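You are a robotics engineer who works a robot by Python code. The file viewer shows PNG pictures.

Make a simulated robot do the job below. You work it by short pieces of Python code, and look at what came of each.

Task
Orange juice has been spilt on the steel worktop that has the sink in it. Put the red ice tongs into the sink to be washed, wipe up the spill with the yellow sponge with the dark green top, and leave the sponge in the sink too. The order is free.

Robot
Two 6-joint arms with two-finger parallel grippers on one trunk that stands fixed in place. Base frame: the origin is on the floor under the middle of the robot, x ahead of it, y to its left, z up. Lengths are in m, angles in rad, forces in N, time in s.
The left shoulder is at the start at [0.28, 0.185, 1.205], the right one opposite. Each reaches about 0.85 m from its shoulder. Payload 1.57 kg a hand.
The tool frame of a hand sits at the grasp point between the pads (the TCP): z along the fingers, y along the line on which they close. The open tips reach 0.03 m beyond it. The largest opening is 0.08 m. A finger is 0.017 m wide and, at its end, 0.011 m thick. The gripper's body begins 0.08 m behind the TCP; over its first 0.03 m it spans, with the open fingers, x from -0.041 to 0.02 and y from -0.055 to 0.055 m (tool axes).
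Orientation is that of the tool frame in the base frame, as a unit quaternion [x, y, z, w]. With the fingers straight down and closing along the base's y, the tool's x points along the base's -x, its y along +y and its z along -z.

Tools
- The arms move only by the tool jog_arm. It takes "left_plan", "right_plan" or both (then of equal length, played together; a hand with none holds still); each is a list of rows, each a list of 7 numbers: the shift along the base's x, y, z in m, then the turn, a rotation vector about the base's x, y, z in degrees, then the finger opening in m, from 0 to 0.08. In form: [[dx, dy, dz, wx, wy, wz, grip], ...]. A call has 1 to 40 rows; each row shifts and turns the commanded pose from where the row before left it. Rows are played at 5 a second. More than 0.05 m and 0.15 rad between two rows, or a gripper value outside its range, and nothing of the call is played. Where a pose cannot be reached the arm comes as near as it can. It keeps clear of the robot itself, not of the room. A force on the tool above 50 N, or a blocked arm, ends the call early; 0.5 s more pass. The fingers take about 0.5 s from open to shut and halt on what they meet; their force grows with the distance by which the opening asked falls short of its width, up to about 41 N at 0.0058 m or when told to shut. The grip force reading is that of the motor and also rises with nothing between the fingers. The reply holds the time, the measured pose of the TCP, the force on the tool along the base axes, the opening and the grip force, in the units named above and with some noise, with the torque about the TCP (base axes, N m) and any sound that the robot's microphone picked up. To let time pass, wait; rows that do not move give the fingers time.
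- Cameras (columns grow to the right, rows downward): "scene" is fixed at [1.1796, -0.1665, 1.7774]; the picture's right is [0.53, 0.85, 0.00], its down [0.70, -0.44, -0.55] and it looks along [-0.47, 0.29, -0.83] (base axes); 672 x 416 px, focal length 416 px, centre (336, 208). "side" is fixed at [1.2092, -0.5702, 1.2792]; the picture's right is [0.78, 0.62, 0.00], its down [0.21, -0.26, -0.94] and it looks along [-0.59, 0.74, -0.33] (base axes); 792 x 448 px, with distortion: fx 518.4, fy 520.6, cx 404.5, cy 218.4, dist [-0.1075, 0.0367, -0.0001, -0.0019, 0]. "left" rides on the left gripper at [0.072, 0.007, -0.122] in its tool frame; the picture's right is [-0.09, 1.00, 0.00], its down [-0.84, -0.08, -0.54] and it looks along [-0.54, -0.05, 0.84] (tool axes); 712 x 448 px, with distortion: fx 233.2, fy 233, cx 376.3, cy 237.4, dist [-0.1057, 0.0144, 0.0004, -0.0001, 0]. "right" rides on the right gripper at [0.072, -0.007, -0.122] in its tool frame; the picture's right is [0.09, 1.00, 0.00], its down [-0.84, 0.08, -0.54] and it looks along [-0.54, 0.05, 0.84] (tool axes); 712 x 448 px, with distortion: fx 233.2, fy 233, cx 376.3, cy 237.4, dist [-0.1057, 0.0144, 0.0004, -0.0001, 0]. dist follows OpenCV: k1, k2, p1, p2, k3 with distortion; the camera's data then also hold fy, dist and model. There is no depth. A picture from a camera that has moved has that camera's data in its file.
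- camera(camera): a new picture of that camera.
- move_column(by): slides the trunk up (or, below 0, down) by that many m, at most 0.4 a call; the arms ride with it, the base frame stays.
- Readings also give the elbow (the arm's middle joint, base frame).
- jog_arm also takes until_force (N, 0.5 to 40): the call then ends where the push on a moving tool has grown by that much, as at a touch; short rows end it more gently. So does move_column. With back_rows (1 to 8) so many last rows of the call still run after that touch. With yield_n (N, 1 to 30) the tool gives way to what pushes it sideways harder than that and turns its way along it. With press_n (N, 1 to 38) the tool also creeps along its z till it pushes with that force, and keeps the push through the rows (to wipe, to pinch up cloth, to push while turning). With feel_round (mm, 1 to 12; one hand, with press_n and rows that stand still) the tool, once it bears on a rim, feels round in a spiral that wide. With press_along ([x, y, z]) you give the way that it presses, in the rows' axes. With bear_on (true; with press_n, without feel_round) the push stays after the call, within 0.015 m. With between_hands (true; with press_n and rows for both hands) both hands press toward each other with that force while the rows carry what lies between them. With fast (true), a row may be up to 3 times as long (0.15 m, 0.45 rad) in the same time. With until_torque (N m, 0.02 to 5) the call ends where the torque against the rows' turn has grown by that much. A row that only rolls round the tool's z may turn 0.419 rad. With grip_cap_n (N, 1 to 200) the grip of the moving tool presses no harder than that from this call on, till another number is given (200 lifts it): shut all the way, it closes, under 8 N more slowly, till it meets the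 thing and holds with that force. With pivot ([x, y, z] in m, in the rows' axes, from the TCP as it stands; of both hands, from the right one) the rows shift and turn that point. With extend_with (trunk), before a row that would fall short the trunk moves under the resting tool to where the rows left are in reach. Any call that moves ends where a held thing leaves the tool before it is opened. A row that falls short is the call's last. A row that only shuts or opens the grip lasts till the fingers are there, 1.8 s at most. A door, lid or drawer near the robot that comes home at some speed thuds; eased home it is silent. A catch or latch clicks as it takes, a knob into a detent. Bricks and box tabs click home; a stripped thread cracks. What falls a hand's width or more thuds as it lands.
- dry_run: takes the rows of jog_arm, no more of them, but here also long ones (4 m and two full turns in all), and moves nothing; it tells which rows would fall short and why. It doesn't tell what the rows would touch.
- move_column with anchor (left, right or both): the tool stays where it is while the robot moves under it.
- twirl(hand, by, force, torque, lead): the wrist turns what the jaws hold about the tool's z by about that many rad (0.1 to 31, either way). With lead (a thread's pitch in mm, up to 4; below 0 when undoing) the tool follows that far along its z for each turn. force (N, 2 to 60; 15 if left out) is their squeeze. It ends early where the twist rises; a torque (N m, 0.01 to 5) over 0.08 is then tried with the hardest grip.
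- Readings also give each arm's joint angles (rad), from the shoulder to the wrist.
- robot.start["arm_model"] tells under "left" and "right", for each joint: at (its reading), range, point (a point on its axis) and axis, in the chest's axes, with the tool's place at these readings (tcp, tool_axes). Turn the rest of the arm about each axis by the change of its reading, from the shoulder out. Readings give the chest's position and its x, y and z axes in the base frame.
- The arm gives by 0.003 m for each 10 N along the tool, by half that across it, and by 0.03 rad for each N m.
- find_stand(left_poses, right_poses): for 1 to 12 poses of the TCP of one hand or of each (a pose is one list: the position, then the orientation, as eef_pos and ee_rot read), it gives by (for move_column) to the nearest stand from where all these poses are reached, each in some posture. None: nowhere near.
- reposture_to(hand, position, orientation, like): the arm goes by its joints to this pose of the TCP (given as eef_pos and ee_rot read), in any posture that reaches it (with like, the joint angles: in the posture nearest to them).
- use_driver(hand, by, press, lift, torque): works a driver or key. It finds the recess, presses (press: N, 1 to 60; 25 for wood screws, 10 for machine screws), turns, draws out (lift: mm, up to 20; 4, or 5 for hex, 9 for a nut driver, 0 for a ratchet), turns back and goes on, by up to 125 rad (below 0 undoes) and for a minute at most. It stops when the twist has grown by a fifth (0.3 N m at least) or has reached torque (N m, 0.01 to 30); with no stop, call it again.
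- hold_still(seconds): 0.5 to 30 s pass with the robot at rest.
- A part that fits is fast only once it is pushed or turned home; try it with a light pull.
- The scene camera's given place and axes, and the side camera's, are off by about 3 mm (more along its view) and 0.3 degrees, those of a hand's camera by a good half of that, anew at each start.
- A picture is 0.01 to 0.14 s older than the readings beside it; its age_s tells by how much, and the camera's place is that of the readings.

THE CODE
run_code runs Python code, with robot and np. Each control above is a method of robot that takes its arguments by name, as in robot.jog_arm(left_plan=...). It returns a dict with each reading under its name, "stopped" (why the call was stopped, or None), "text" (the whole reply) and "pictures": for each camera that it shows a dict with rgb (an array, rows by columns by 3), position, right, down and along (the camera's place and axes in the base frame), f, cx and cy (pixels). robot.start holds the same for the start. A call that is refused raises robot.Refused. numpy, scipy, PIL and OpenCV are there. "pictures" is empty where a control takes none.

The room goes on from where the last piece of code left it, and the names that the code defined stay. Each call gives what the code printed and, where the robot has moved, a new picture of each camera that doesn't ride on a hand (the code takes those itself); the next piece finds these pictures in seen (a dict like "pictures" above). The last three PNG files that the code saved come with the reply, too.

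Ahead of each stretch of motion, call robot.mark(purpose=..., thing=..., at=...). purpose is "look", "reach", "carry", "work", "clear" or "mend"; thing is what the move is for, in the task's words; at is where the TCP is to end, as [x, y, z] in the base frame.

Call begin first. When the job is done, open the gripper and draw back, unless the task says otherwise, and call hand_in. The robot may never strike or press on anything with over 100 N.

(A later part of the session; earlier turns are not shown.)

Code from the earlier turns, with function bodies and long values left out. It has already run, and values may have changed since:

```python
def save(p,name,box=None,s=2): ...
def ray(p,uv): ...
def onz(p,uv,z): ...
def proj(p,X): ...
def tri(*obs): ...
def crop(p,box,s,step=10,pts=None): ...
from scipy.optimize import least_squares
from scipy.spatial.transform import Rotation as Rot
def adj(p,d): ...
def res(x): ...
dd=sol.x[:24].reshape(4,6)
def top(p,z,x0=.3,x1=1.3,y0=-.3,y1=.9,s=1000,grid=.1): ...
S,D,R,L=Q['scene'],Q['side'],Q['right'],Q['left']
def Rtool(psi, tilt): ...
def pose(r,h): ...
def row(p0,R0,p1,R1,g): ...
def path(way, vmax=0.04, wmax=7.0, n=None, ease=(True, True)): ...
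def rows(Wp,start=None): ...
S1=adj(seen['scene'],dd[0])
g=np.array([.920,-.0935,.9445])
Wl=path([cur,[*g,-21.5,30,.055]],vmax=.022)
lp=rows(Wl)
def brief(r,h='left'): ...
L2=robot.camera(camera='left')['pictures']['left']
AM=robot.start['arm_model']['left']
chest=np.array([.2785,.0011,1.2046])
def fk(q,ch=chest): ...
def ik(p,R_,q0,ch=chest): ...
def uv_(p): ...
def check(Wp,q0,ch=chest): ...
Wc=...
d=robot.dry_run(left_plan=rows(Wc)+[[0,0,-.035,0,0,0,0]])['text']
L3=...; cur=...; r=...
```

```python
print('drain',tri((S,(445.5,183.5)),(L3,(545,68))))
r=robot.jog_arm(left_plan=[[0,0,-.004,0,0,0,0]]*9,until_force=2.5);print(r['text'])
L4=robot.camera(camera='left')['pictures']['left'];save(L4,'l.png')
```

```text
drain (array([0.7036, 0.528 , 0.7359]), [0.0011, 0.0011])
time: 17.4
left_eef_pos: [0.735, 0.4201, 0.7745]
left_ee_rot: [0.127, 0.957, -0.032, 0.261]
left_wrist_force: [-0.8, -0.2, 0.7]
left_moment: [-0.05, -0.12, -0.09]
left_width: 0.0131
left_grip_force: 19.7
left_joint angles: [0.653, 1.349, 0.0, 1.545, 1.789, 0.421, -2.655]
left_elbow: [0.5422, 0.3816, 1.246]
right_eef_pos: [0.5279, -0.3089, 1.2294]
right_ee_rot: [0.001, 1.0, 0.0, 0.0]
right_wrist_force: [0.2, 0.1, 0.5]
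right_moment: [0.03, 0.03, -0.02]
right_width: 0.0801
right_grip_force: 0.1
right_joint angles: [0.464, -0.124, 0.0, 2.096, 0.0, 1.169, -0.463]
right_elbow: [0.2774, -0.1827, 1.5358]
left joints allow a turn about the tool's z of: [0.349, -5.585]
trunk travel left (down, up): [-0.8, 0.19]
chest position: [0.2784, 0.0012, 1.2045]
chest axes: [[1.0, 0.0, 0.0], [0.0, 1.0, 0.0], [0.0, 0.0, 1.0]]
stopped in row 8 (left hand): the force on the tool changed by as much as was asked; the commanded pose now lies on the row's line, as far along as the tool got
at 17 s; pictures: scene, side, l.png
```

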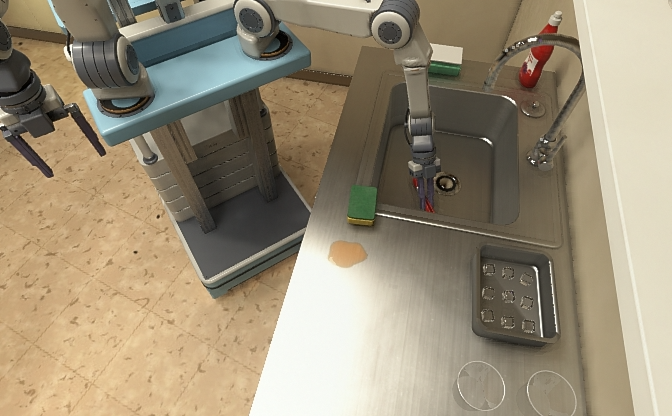

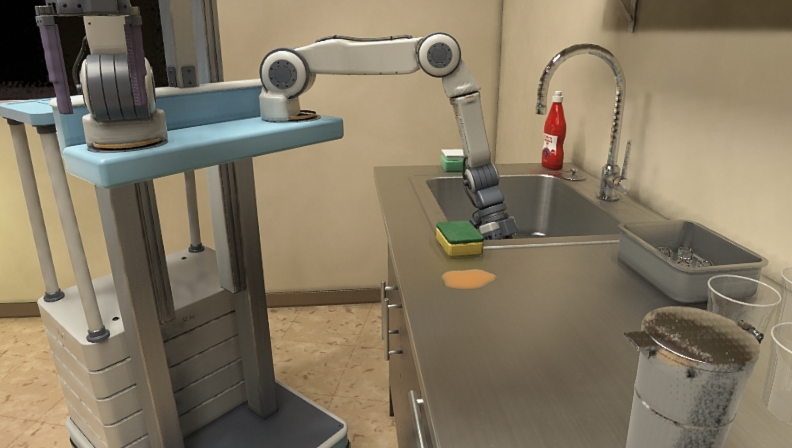

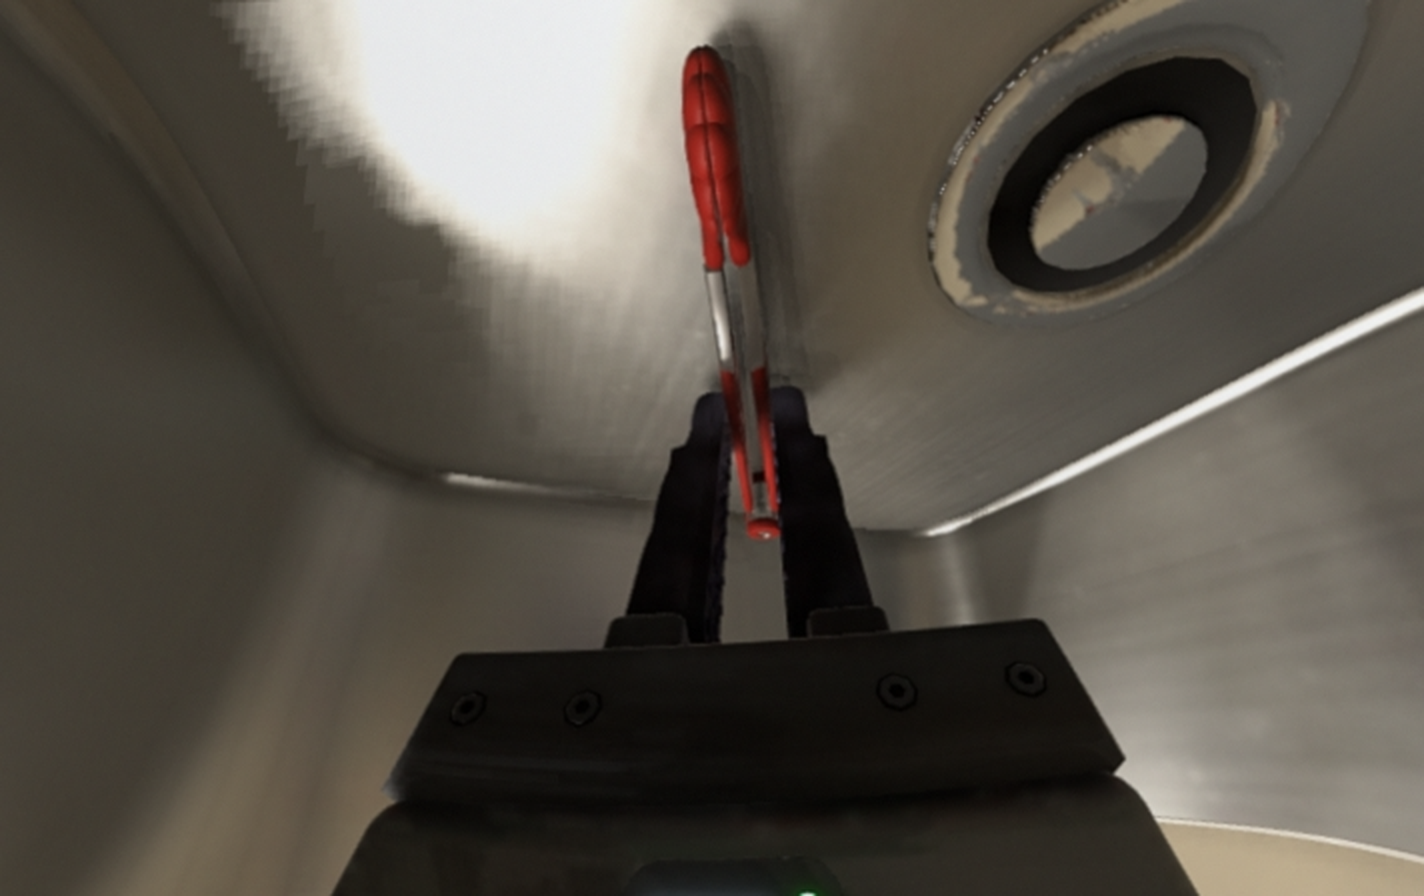

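```python
robot.mark(purpose='clear',thing='red ice tongs',at=[.735,.42,.775])
r=robot.jog_arm(left_plan=[[0,0,0,0,0,0,w] for w in (.018,.027,.038,.05,.055)]);brief(r)
L5=robot.camera(camera='left')['pictures']['left'];save(L5,'l.png')
p,Rm=pose(r,'left');cur=np.array([*p,-15,30,.055])
Wn=path([cur,[.733,.415,.87,-15,30,.058],[.729,.365,.985,-24,24,.07],[.724,.235,1.025,-37,11,.08],[.7235,.190,1.005,-39.5,8,.08]],vmax=.04)
check(Wn,r['left_joint angles'])
print(robot.dry_run(left_plan=rows(Wn,(p,Rm)))['text'])
```

```text
19.0 None [0.7348, 0.4206, 0.7742] F [-0.8, -0.3, 0.1] M [0.01, -0.01, 0.0] w 0.055 gf 0.1 chest 1.2046
[  0.735   0.421   0.774 -15.     30.   ] q [ 0.65  1.35  1.54  1.77  0.41 -2.62] cam uvz [0.112 0.761 0.844] tap 0.170 err 0.000
[  0.735   0.421   0.782 -15.     30.   ] q [ 0.65  1.33  1.56  1.76  0.41 -2.61] cam uvz [0.112 0.761 0.852] tap 0.168 err 0.000
[  0.734   0.42    0.806 -15.     30.   ] q [ 0.65  1.26  1.61  1.73  0.41 -2.59] cam uvz [0.112 0.761 0.876] tap 0.160 err 0.000
[  0.734   0.417   0.846 -15.     30.   ] q [ 0.64  1.14  1.7   1.67  0.41 -2.52] cam uvz [0.113 0.758 0.916] tap 0.148 err 0.000
[  0.733   0.413   0.886 -15.247  29.851] q [ 0.64  1.03  1.77  1.57  0.4  -2.41] cam uvz [0.116 0.755 0.956] tap 0.136 err 0.000
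[  0.732   0.402   0.924 -17.308  28.573] q [ 0.62  0.92  1.82  1.37  0.4  -2.21] cam uvz [0.122 0.751 0.997] tap 0.130 err 0.000
[  0.73    0.385   0.96  -20.634  26.408] q [ 0.58  0.81  1.85  1.12  0.41 -1.97] cam uvz [0.133 0.746 1.037] tap 0.134 err 0.000
[  0.729   0.358   0.99  -24.903  23.267] q [ 0.52  0.72  1.88  0.86  0.44 -1.72] cam uvz [0.152 0.736 1.073] tap 0.152 err 0.000
[  0.727   0.323   1.007 -29.118  19.353] q [ 0.42  0.66  1.89  0.64  0.46 -1.49] cam uvz [0.18  0.719 1.098] tap 0.181 err 0.000
[  0.725   0.284   1.019 -32.939  15.434] q [ 0.32  0.62  1.9   0.45  0.49 -1.28] cam uvz [0.211 0.7   1.117] tap 0.218 err 0.000
[  0.724   0.245   1.025 -36.284  11.806] q [ 0.21  0.6   1.9   0.31  0.53 -1.1 ] cam uvz [0.243 0.678 1.129] tap 0.260 err 0.000
[  0.724   0.213   1.019 -38.377   9.403] q [ 0.12  0.61  1.89  0.23  0.53 -0.98] cam uvz [0.27  0.659 1.127] tap 0.296 err 0.000
[  0.724   0.196   1.009 -39.252   8.325] q [ 0.07  0.63  1.89  0.2   0.52 -0.93] cam uvz [0.284 0.648 1.119] tap 0.315 err 0.000
[  0.724   0.19    1.005 -39.5     8.   ] q [ 0.06  0.64  1.89  0.19  0.52 -0.91] cam uvz [0.289 0.644 1.116] tap 0.321 err 0.000
every row is in reach
at 19 s; pictures: scene, side, l.png
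```

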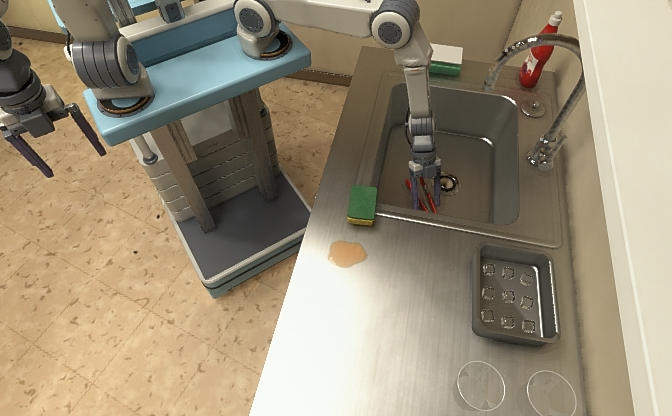

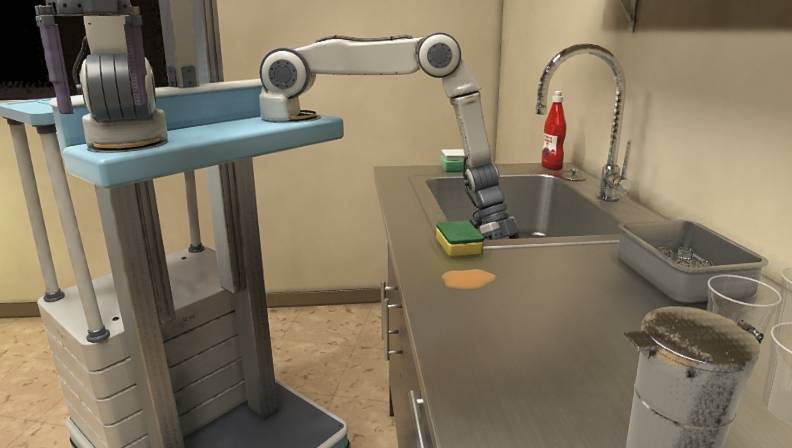

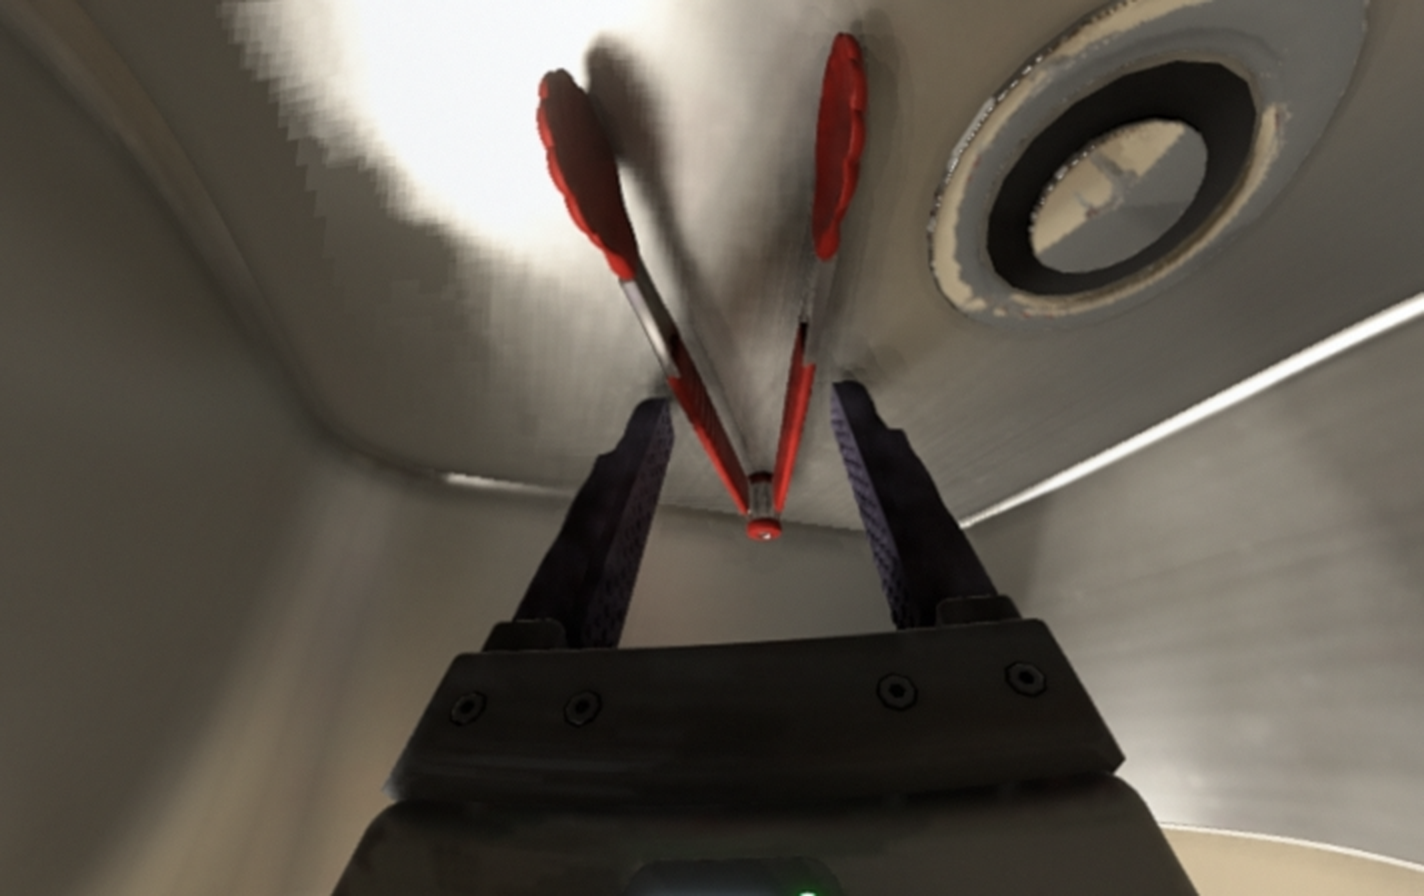

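```python
robot.mark(purpose='reach',thing='yellow sponge with the dark green top',at=[.730,.185,.952])
r=robot.jog_arm(left_plan=rows(Wn,(p,Rm)));cur=Wn[-1].copy();brief(r);print(r['left_ee_rot'],Rtool(-39.5,8).as_quat())
L6=robot.camera(camera='left')['pictures']['left'];save(L6,'l.png')
top(L6,.944,.65,.87,.02,.27,s=4000,grid=.02).save('a.png')
```

```text
22.2 None [0.7242, 0.1901, 1.0048] F [-0.4, 0.4, 0.4] M [0.0, 0.05, -0.04] w 0.0778 gf 0.0 chest 1.2046
[0.337, 0.939, -0.024, 0.066] [ 0.3371  0.9389 -0.0236  0.0657]
at 22 s; pictures: scene, side, l.png, a.png
```

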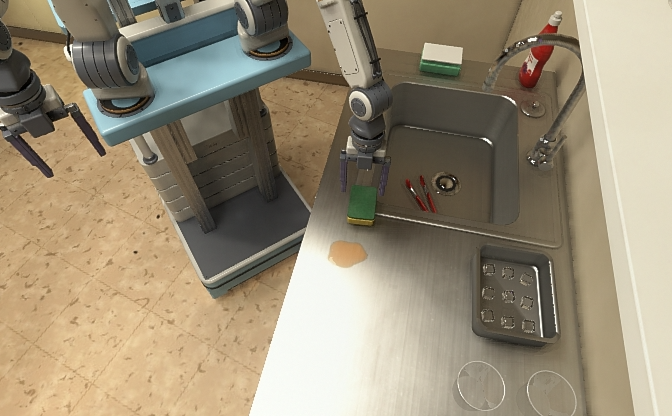

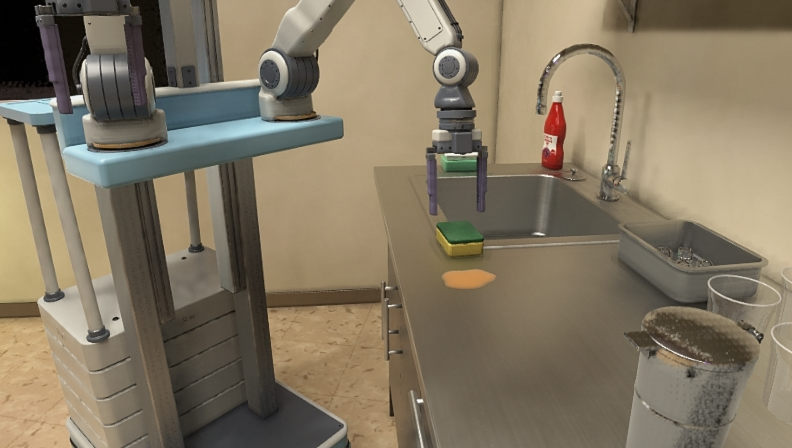

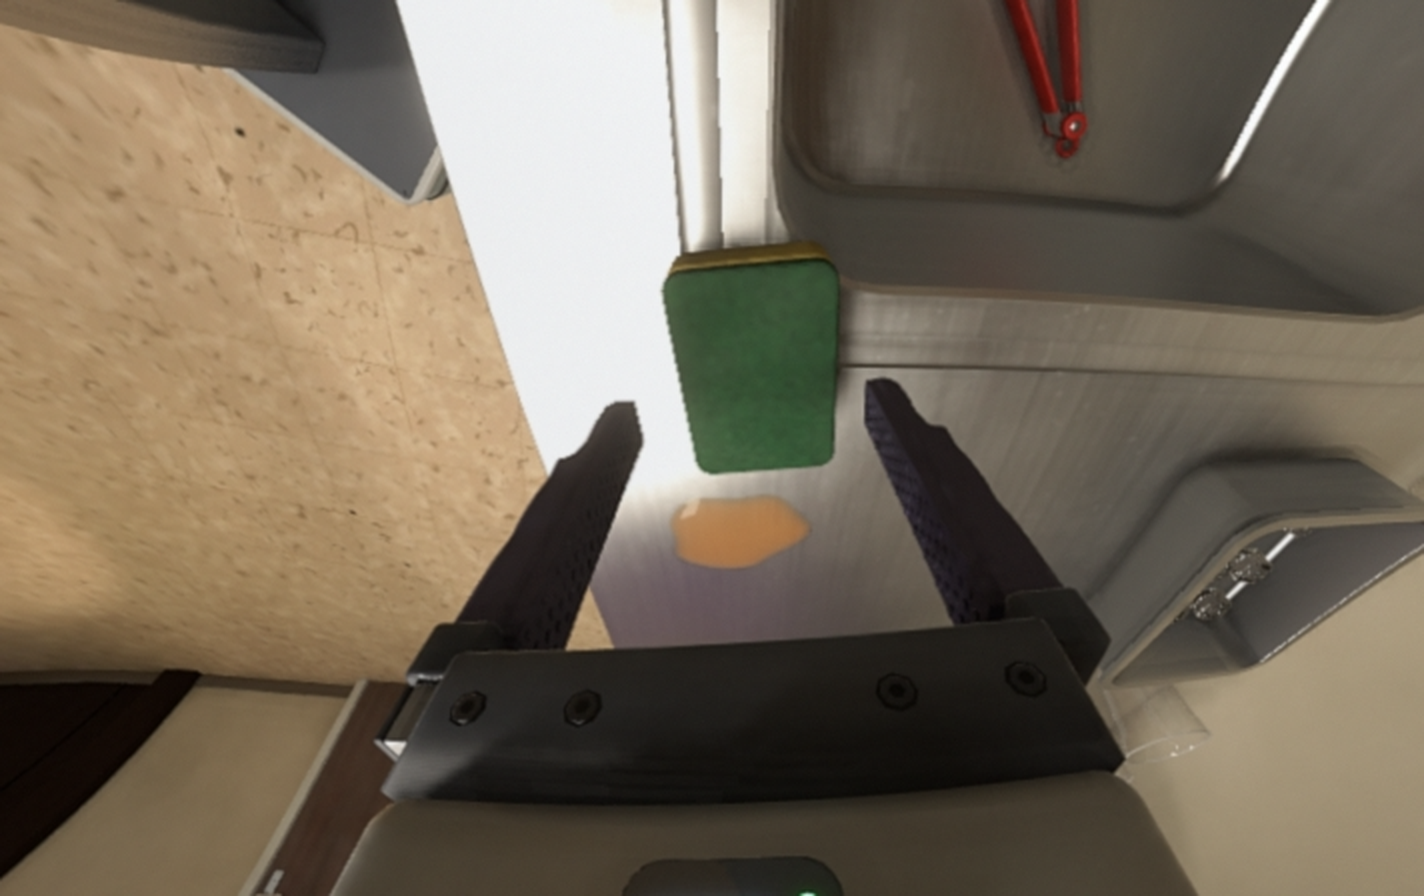

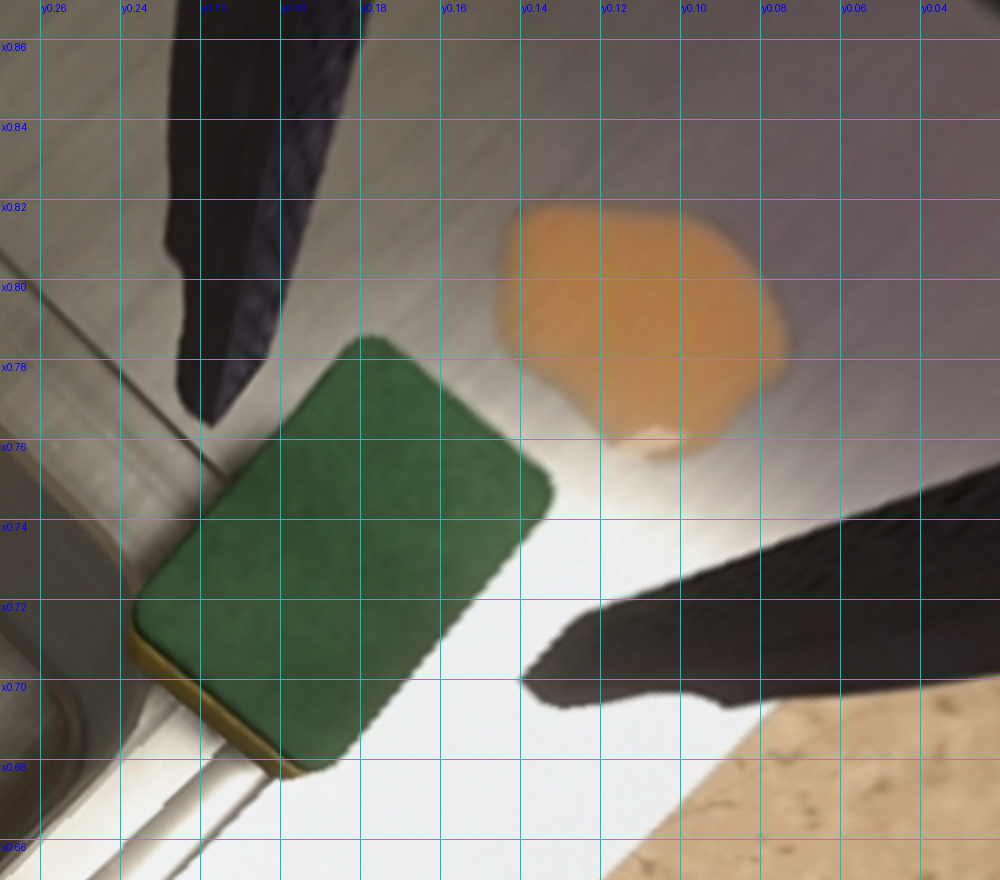

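```python
Wg=path([cur,[.7295,.1858,.953,-39.7,8,.08]],vmax=.02)
r=robot.jog_arm(left_plan=rows(Wg));cur=Wg[-1].copy();brief(r)
if r['stopped'] is None and abs(r['left_wrist_force'][2])<3:
    r=robot.jog_arm(left_plan=[[0,0,0,0,0,0,0.0]],grip_cap_n=15);cur[5]=0;print(r['text'])
L7=robot.camera(camera='left')['pictures']['left'];save(L7,'l.png')
D1=adj(robot.camera(camera='side')['pictures']['side'],dd[1]);crop(D1,(400,170,520,300),8).save('b.png')
def spillpts(p,z=.9105,box=(.72,.92,-.02,.2)):
    im=np.array(top(p,z,*box,s=2000,grid=0)).astype(float)
    m=(im[...,0]-im[...,2]>75)&(im[...,0]-im[...,1]>32)
    i,j=np.nonzero(m);return np.stack([box[1]-i/2000,box[3]-j/2000],1)
for p_ in (L6,D):
    a=spillpts(p_);a=a[np.linalg.norm(a-[.812,.083],axis=1)<.06];U=uv_(a.T);print(a.mean(0),U.min(1),U.max(1),len(a)/4e6)
```

```text
23.7 None [0.7293, 0.1834, 0.9527] F [-0.1, 0.3, -0.4] M [-0.04, -0.01, 0.01] w 0.0778 gf 0.0 chest 1.2046
time: 29.0
left_eef_pos: [0.7296, 0.1839, 0.9526]
left_ee_rot: [0.336, 0.939, -0.024, 0.066]
left_wrist_force: [-0.6, -0.1, 1.5]
left_mean force: [-0.11, -0.08, 0.55]
left_moment: [-0.01, -0.02, 0.0]
left_width: 0.034
left_grip_force: 9.4
left_joint angles: [0.042, 0.775, 0.0, 1.868, 0.237, 0.405, -0.946]
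left_elbow: [0.534, 0.197, 1.4118]
right_eef_pos: [0.528, -0.3089, 1.2296]
right_ee_rot: [0.001, 1.0, 0.0, 0.001]
right_wrist_force: [-0.1, 0.2, -0.9]
right_mean force: [-0.11, -0.02, -0.03]
right_moment: [0.01, 0.01, -0.01]
right_width: 0.0801
right_grip_force: 0.1
right_joint angles: [0.464, -0.124, 0.0, 2.096, 0.0, 1.169, -0.463]
right_elbow: [0.2774, -0.1827, 1.5358]
left joints allow a turn about the tool's z of: [2.094, -3.84]
trunk travel left (down, up): [-0.8, 0.19]
chest position: [0.2784, 0.0012, 1.2046]
chest axes: [[1.0, 0.0, 0.0], [0.0, 1.0, 0.0], [0.0, 0.0, 1.0]]
[0.8156 0.0827] [0.4886 0.5975] [0.5498 0.6788] 0.003762
[0.8145 0.0819] [0.4865 0.595 ] [0.553  0.6792] 0.004393
at 29 s; pictures: scene, side, l.png, b.png
```

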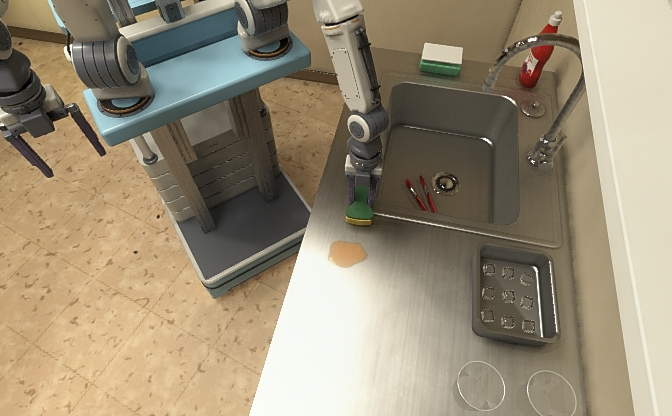

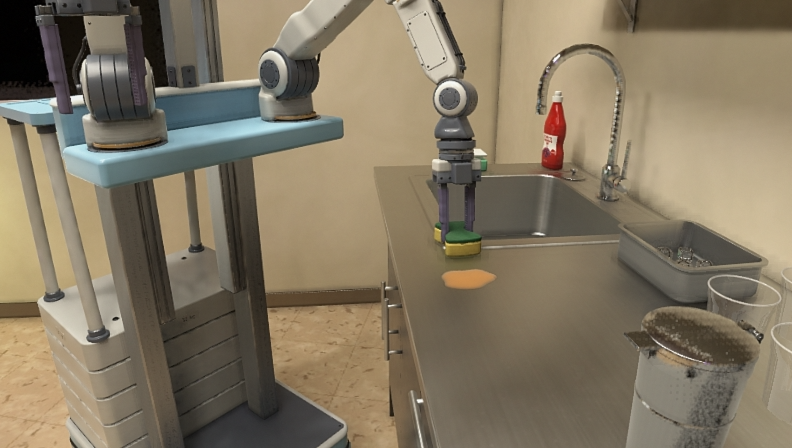

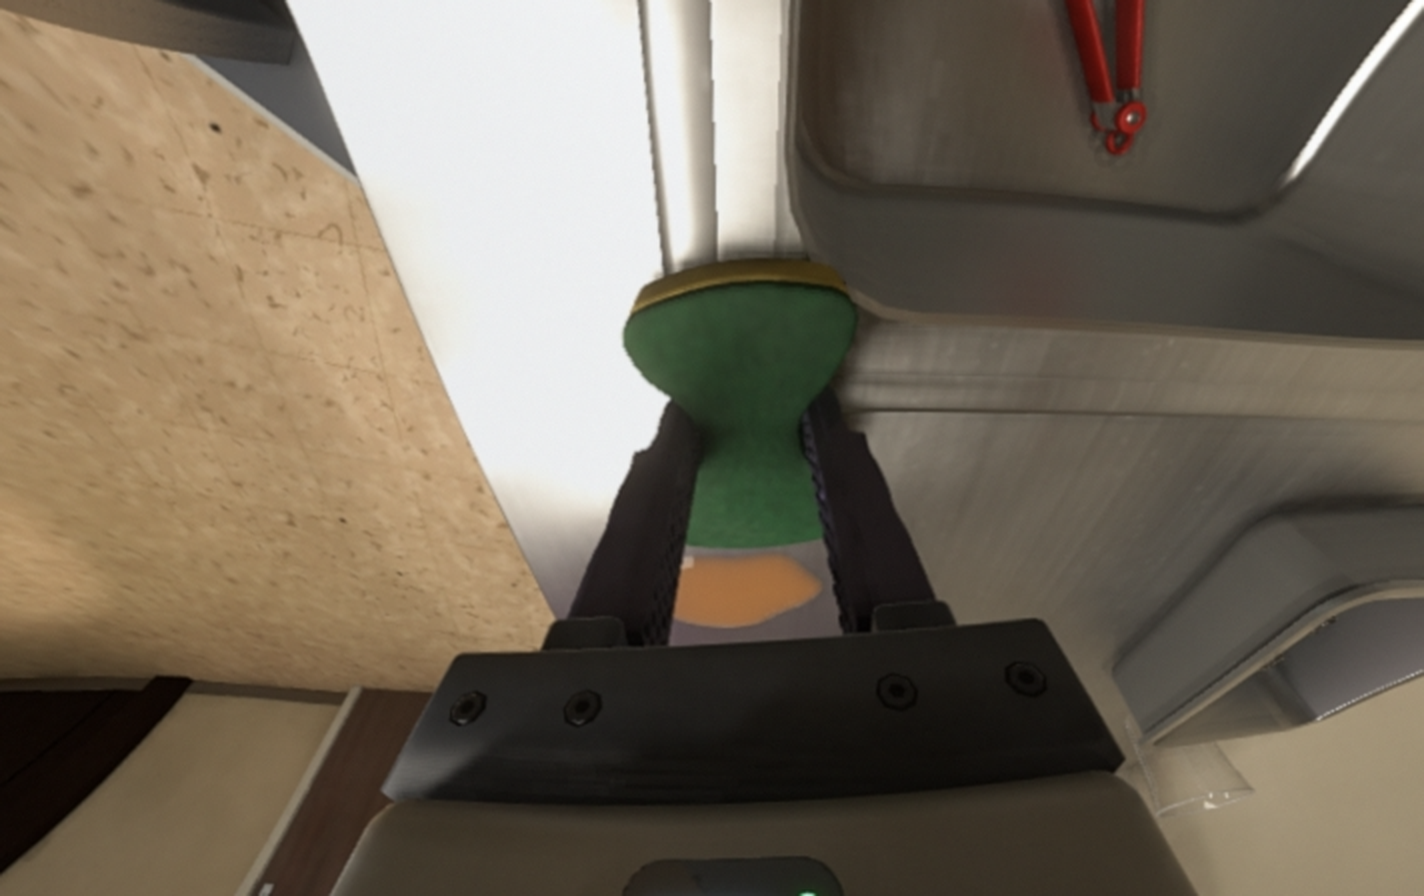

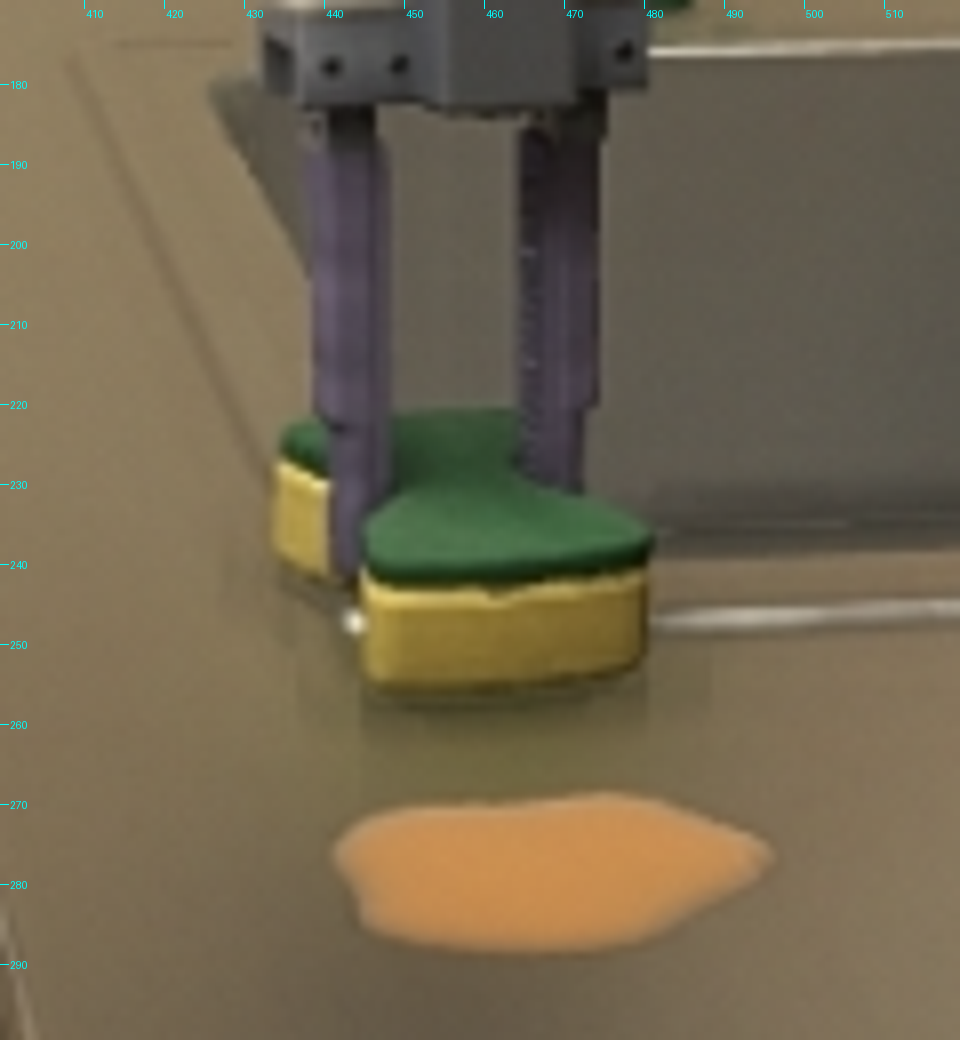

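```python
def xy(u,v): return [(u+v)/2**.5,(v-u)/2**.5]
G=.036;cur[5]=G
Ws=path([cur,[.735,.168,.976,-40.5,8,G],[.762,.064,.976,-44.5,8,G],[*xy(.518,.571),.957,-45,8,G]],vmax=.03)
stroke=[[.005/2**.5,.005/2**.5,0,0,0,0,G]]*29
d=robot.dry_run(left_plan=rows(Ws)+[[0,0,-.01,0,0,0,G],[.11,.11,0,0,0,0,G]])['text'];print(d)
if 'every row' in d:
    robot.mark(purpose='carry',thing='yellow sponge with the dark green top',at=[*map(float,xy(.518,.571)),.949])
    r=robot.jog_arm(left_plan=rows(Ws));cur=Ws[-1].copy();brief(r)
    if r['stopped'] is None:
        r=robot.jog_arm(left_plan=[[0,0,-.003,0,0,0,G]]*4,until_force=3);print(r['text'])
L8=robot.camera(camera='left')['pictures']['left'];save(L8,'l.png')
D1=adj(robot.camera(camera='side')['pictures']['side'],dd[1]);crop(D1,(390,200,520,320),8).save('b.png')
```

```text
every row is in reach
31.4 None [0.7711, 0.0351, 0.9555] F [-0.1, 0.0, 0.6] M [0.01, 0.05, -0.02] w 0.0368 gf 7.9 chest 1.2046
time: 33.0
left_eef_pos: [0.7701, 0.0341, 0.9486]
left_ee_rot: [0.383, 0.921, -0.025, 0.066]
left_wrist_force: [-0.6, 0.0, 0.9]
left_moment: [-0.01, -0.03, 0.01]
left_width: 0.0368
left_grip_force: 7.7
left_joint angles: [-0.269, 0.897, 0.0, 1.588, 0.129, 0.534, -0.625]
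left_elbow: [0.5512, 0.1096, 1.3808]
right_eef_pos: [0.5279, -0.3089, 1.2295]
right_ee_rot: [0.001, 1.0, 0.0, 0.0]
right_wrist_force: [0.3, 0.0, -0.1]
right_moment: [-0.02, 0.02, -0.01]
right_width: 0.0801
right_grip_force: 0.2
right_joint angles: [0.464, -0.124, 0.0, 2.096, 0.0, 1.169, -0.463]
right_elbow: [0.2774, -0.1827, 1.5358]
left joints allow a turn about the tool's z of: [2.269, -3.665]
trunk travel left (down, up): [-0.8, 0.19]
chest position: [0.2785, 0.0012, 1.2046]
chest axes: [[1.0, 0.0, 0.0], [0.0, 1.0, 0.0], [0.0, 0.0, 1.0]]
stopped in row 4 (left hand): the force on the tool changed by as much as was asked; the commanded pose now lies on the row's line, as far along as the tool got
at 33 s; pictures: scene, side, l.png, b.png
```

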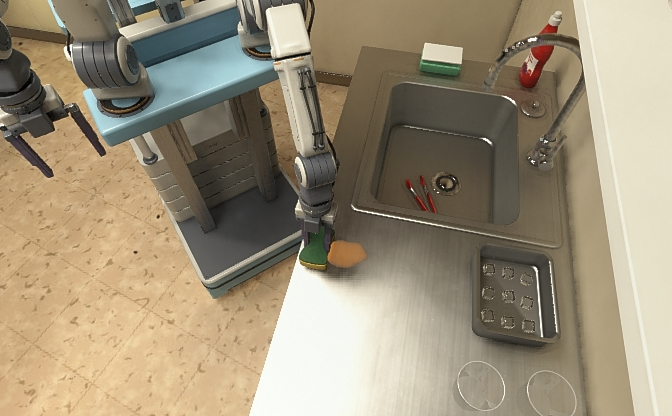

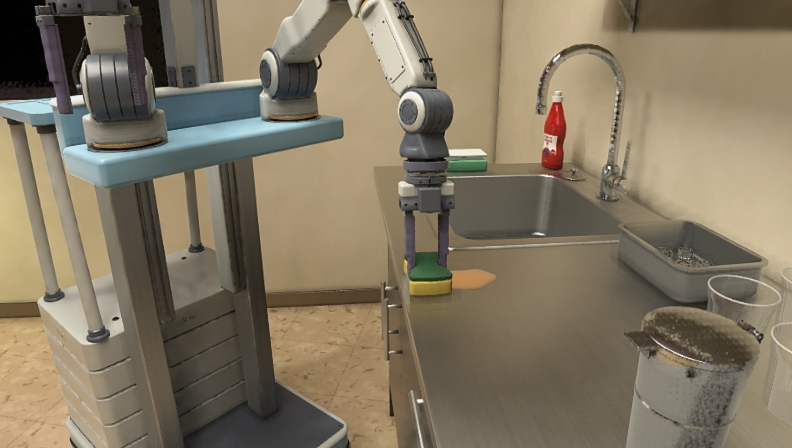

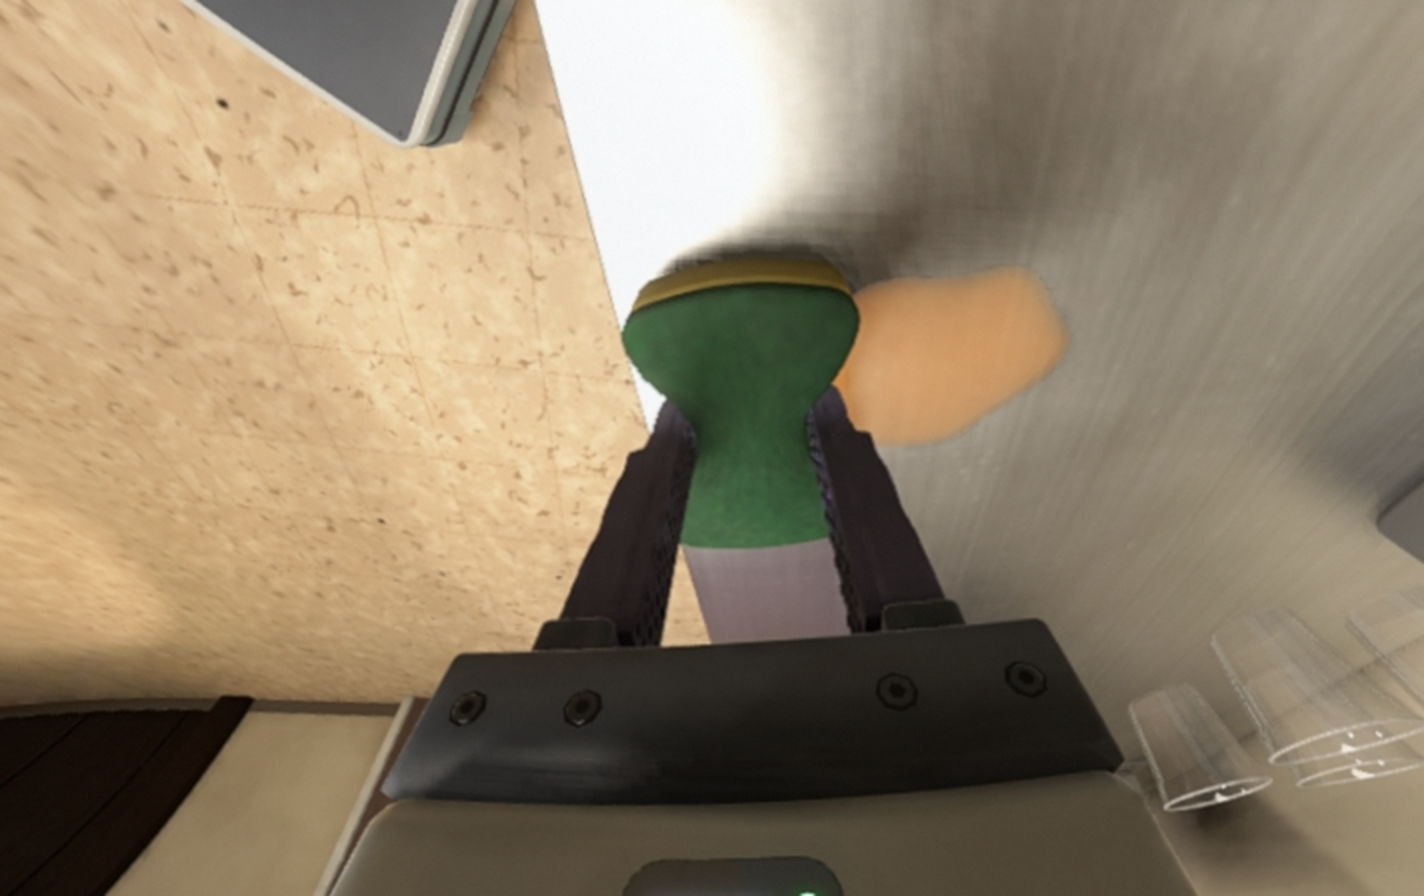

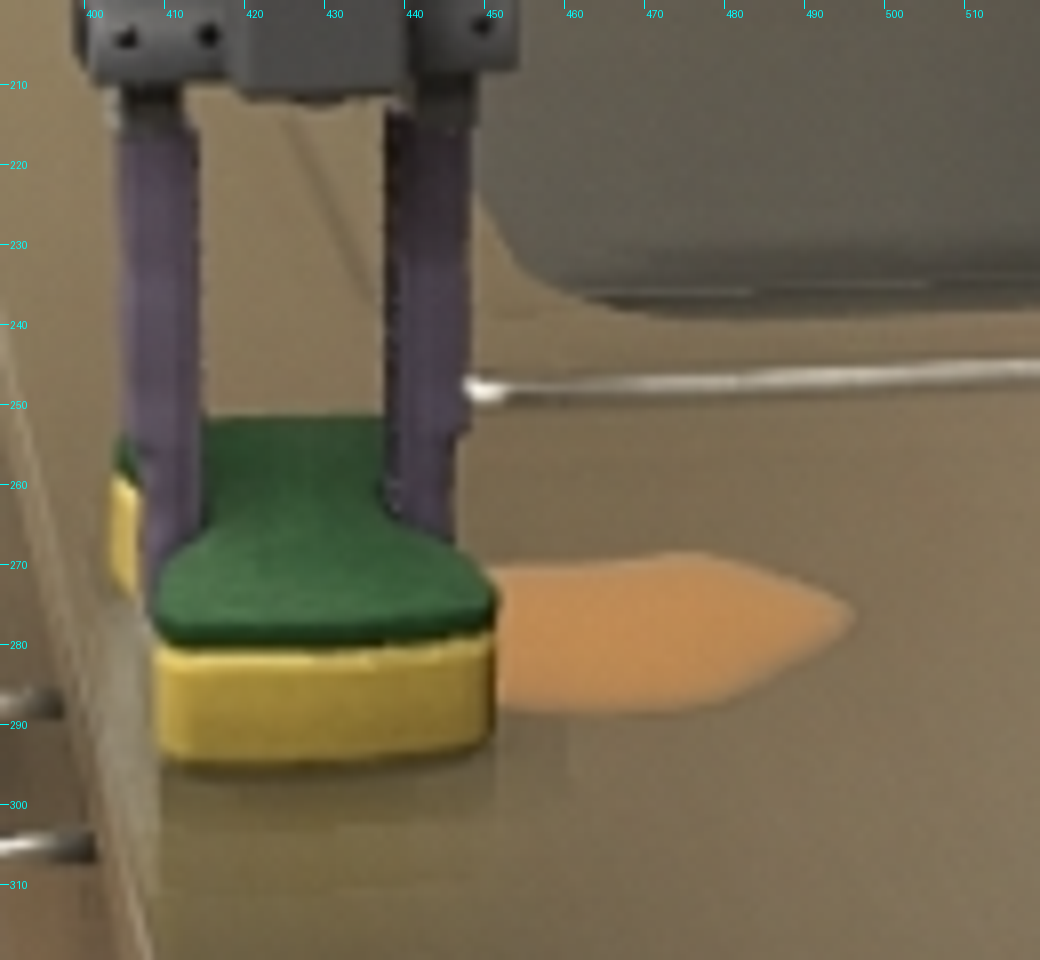

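```python
steps=[.002,.004]+[.006]*22+[.004,.002]
stroke=[[s/2**.5,s/2**.5,0,0,0,0,G] for s in steps]
robot.mark(purpose='work',thing='orange juice spill',at=[*map(float,xy(.519,.713)),.948])
r=robot.jog_arm(left_plan=stroke,press_n=4,press_along=[0,0,-1]);print(r['text'])
def views():
    global Lx,D1,S1
    Lx=robot.camera(camera='left')['pictures']['left'];save(Lx,'l.png')
    D1=adj(robot.camera(camera='side')['pictures']['side'],dd[1]);crop(D1,(390,210,570,330),7).save('b.png')
    S1=adj(robot.camera(camera='scene')['pictures']['scene'],dd[0]);crop(S1,(285,205,425,305),8).save('c.png')
views()
```

```text
time: 38.6
left_eef_pos: [0.8699, 0.1343, 0.9481]
left_ee_rot: [0.381, 0.922, -0.026, 0.066]
left_wrist_force: [-1.9, -0.9, 3.9]
left_moment: [-0.05, 0.1, 0.0]
left_width: 0.0368
left_grip_force: 8.0
left_joint angles: [-0.049, 1.129, 0.0, 1.07, 0.126, 0.841, -0.817]
left_elbow: [0.5943, 0.173, 1.3156]
right_eef_pos: [0.5278, -0.309, 1.2297]
right_ee_rot: [0.001, 1.0, 0.0, 0.001]
right_wrist_force: [-0.1, 0.1, 0.4]
right_moment: [0.0, 0.03, -0.01]
right_width: 0.0801
right_grip_force: 0.1
right_joint angles: [0.464, -0.124, 0.0, 2.096, 0.0, 1.169, -0.463]
right_elbow: [0.2774, -0.1827, 1.5358]
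left joints allow a turn about the tool's z of: [2.094, -3.84]
trunk travel left (down, up): [-0.8, 0.19]
chest position: [0.2783, 0.0011, 1.2047]
chest axes: [[1.0, 0.0, 0.0001], [0.0, 1.0, 0.0001], [-0.0001, -0.0001, 1.0]]
at 41 s; pictures: scene, side, l.png, b.png, c.png
```

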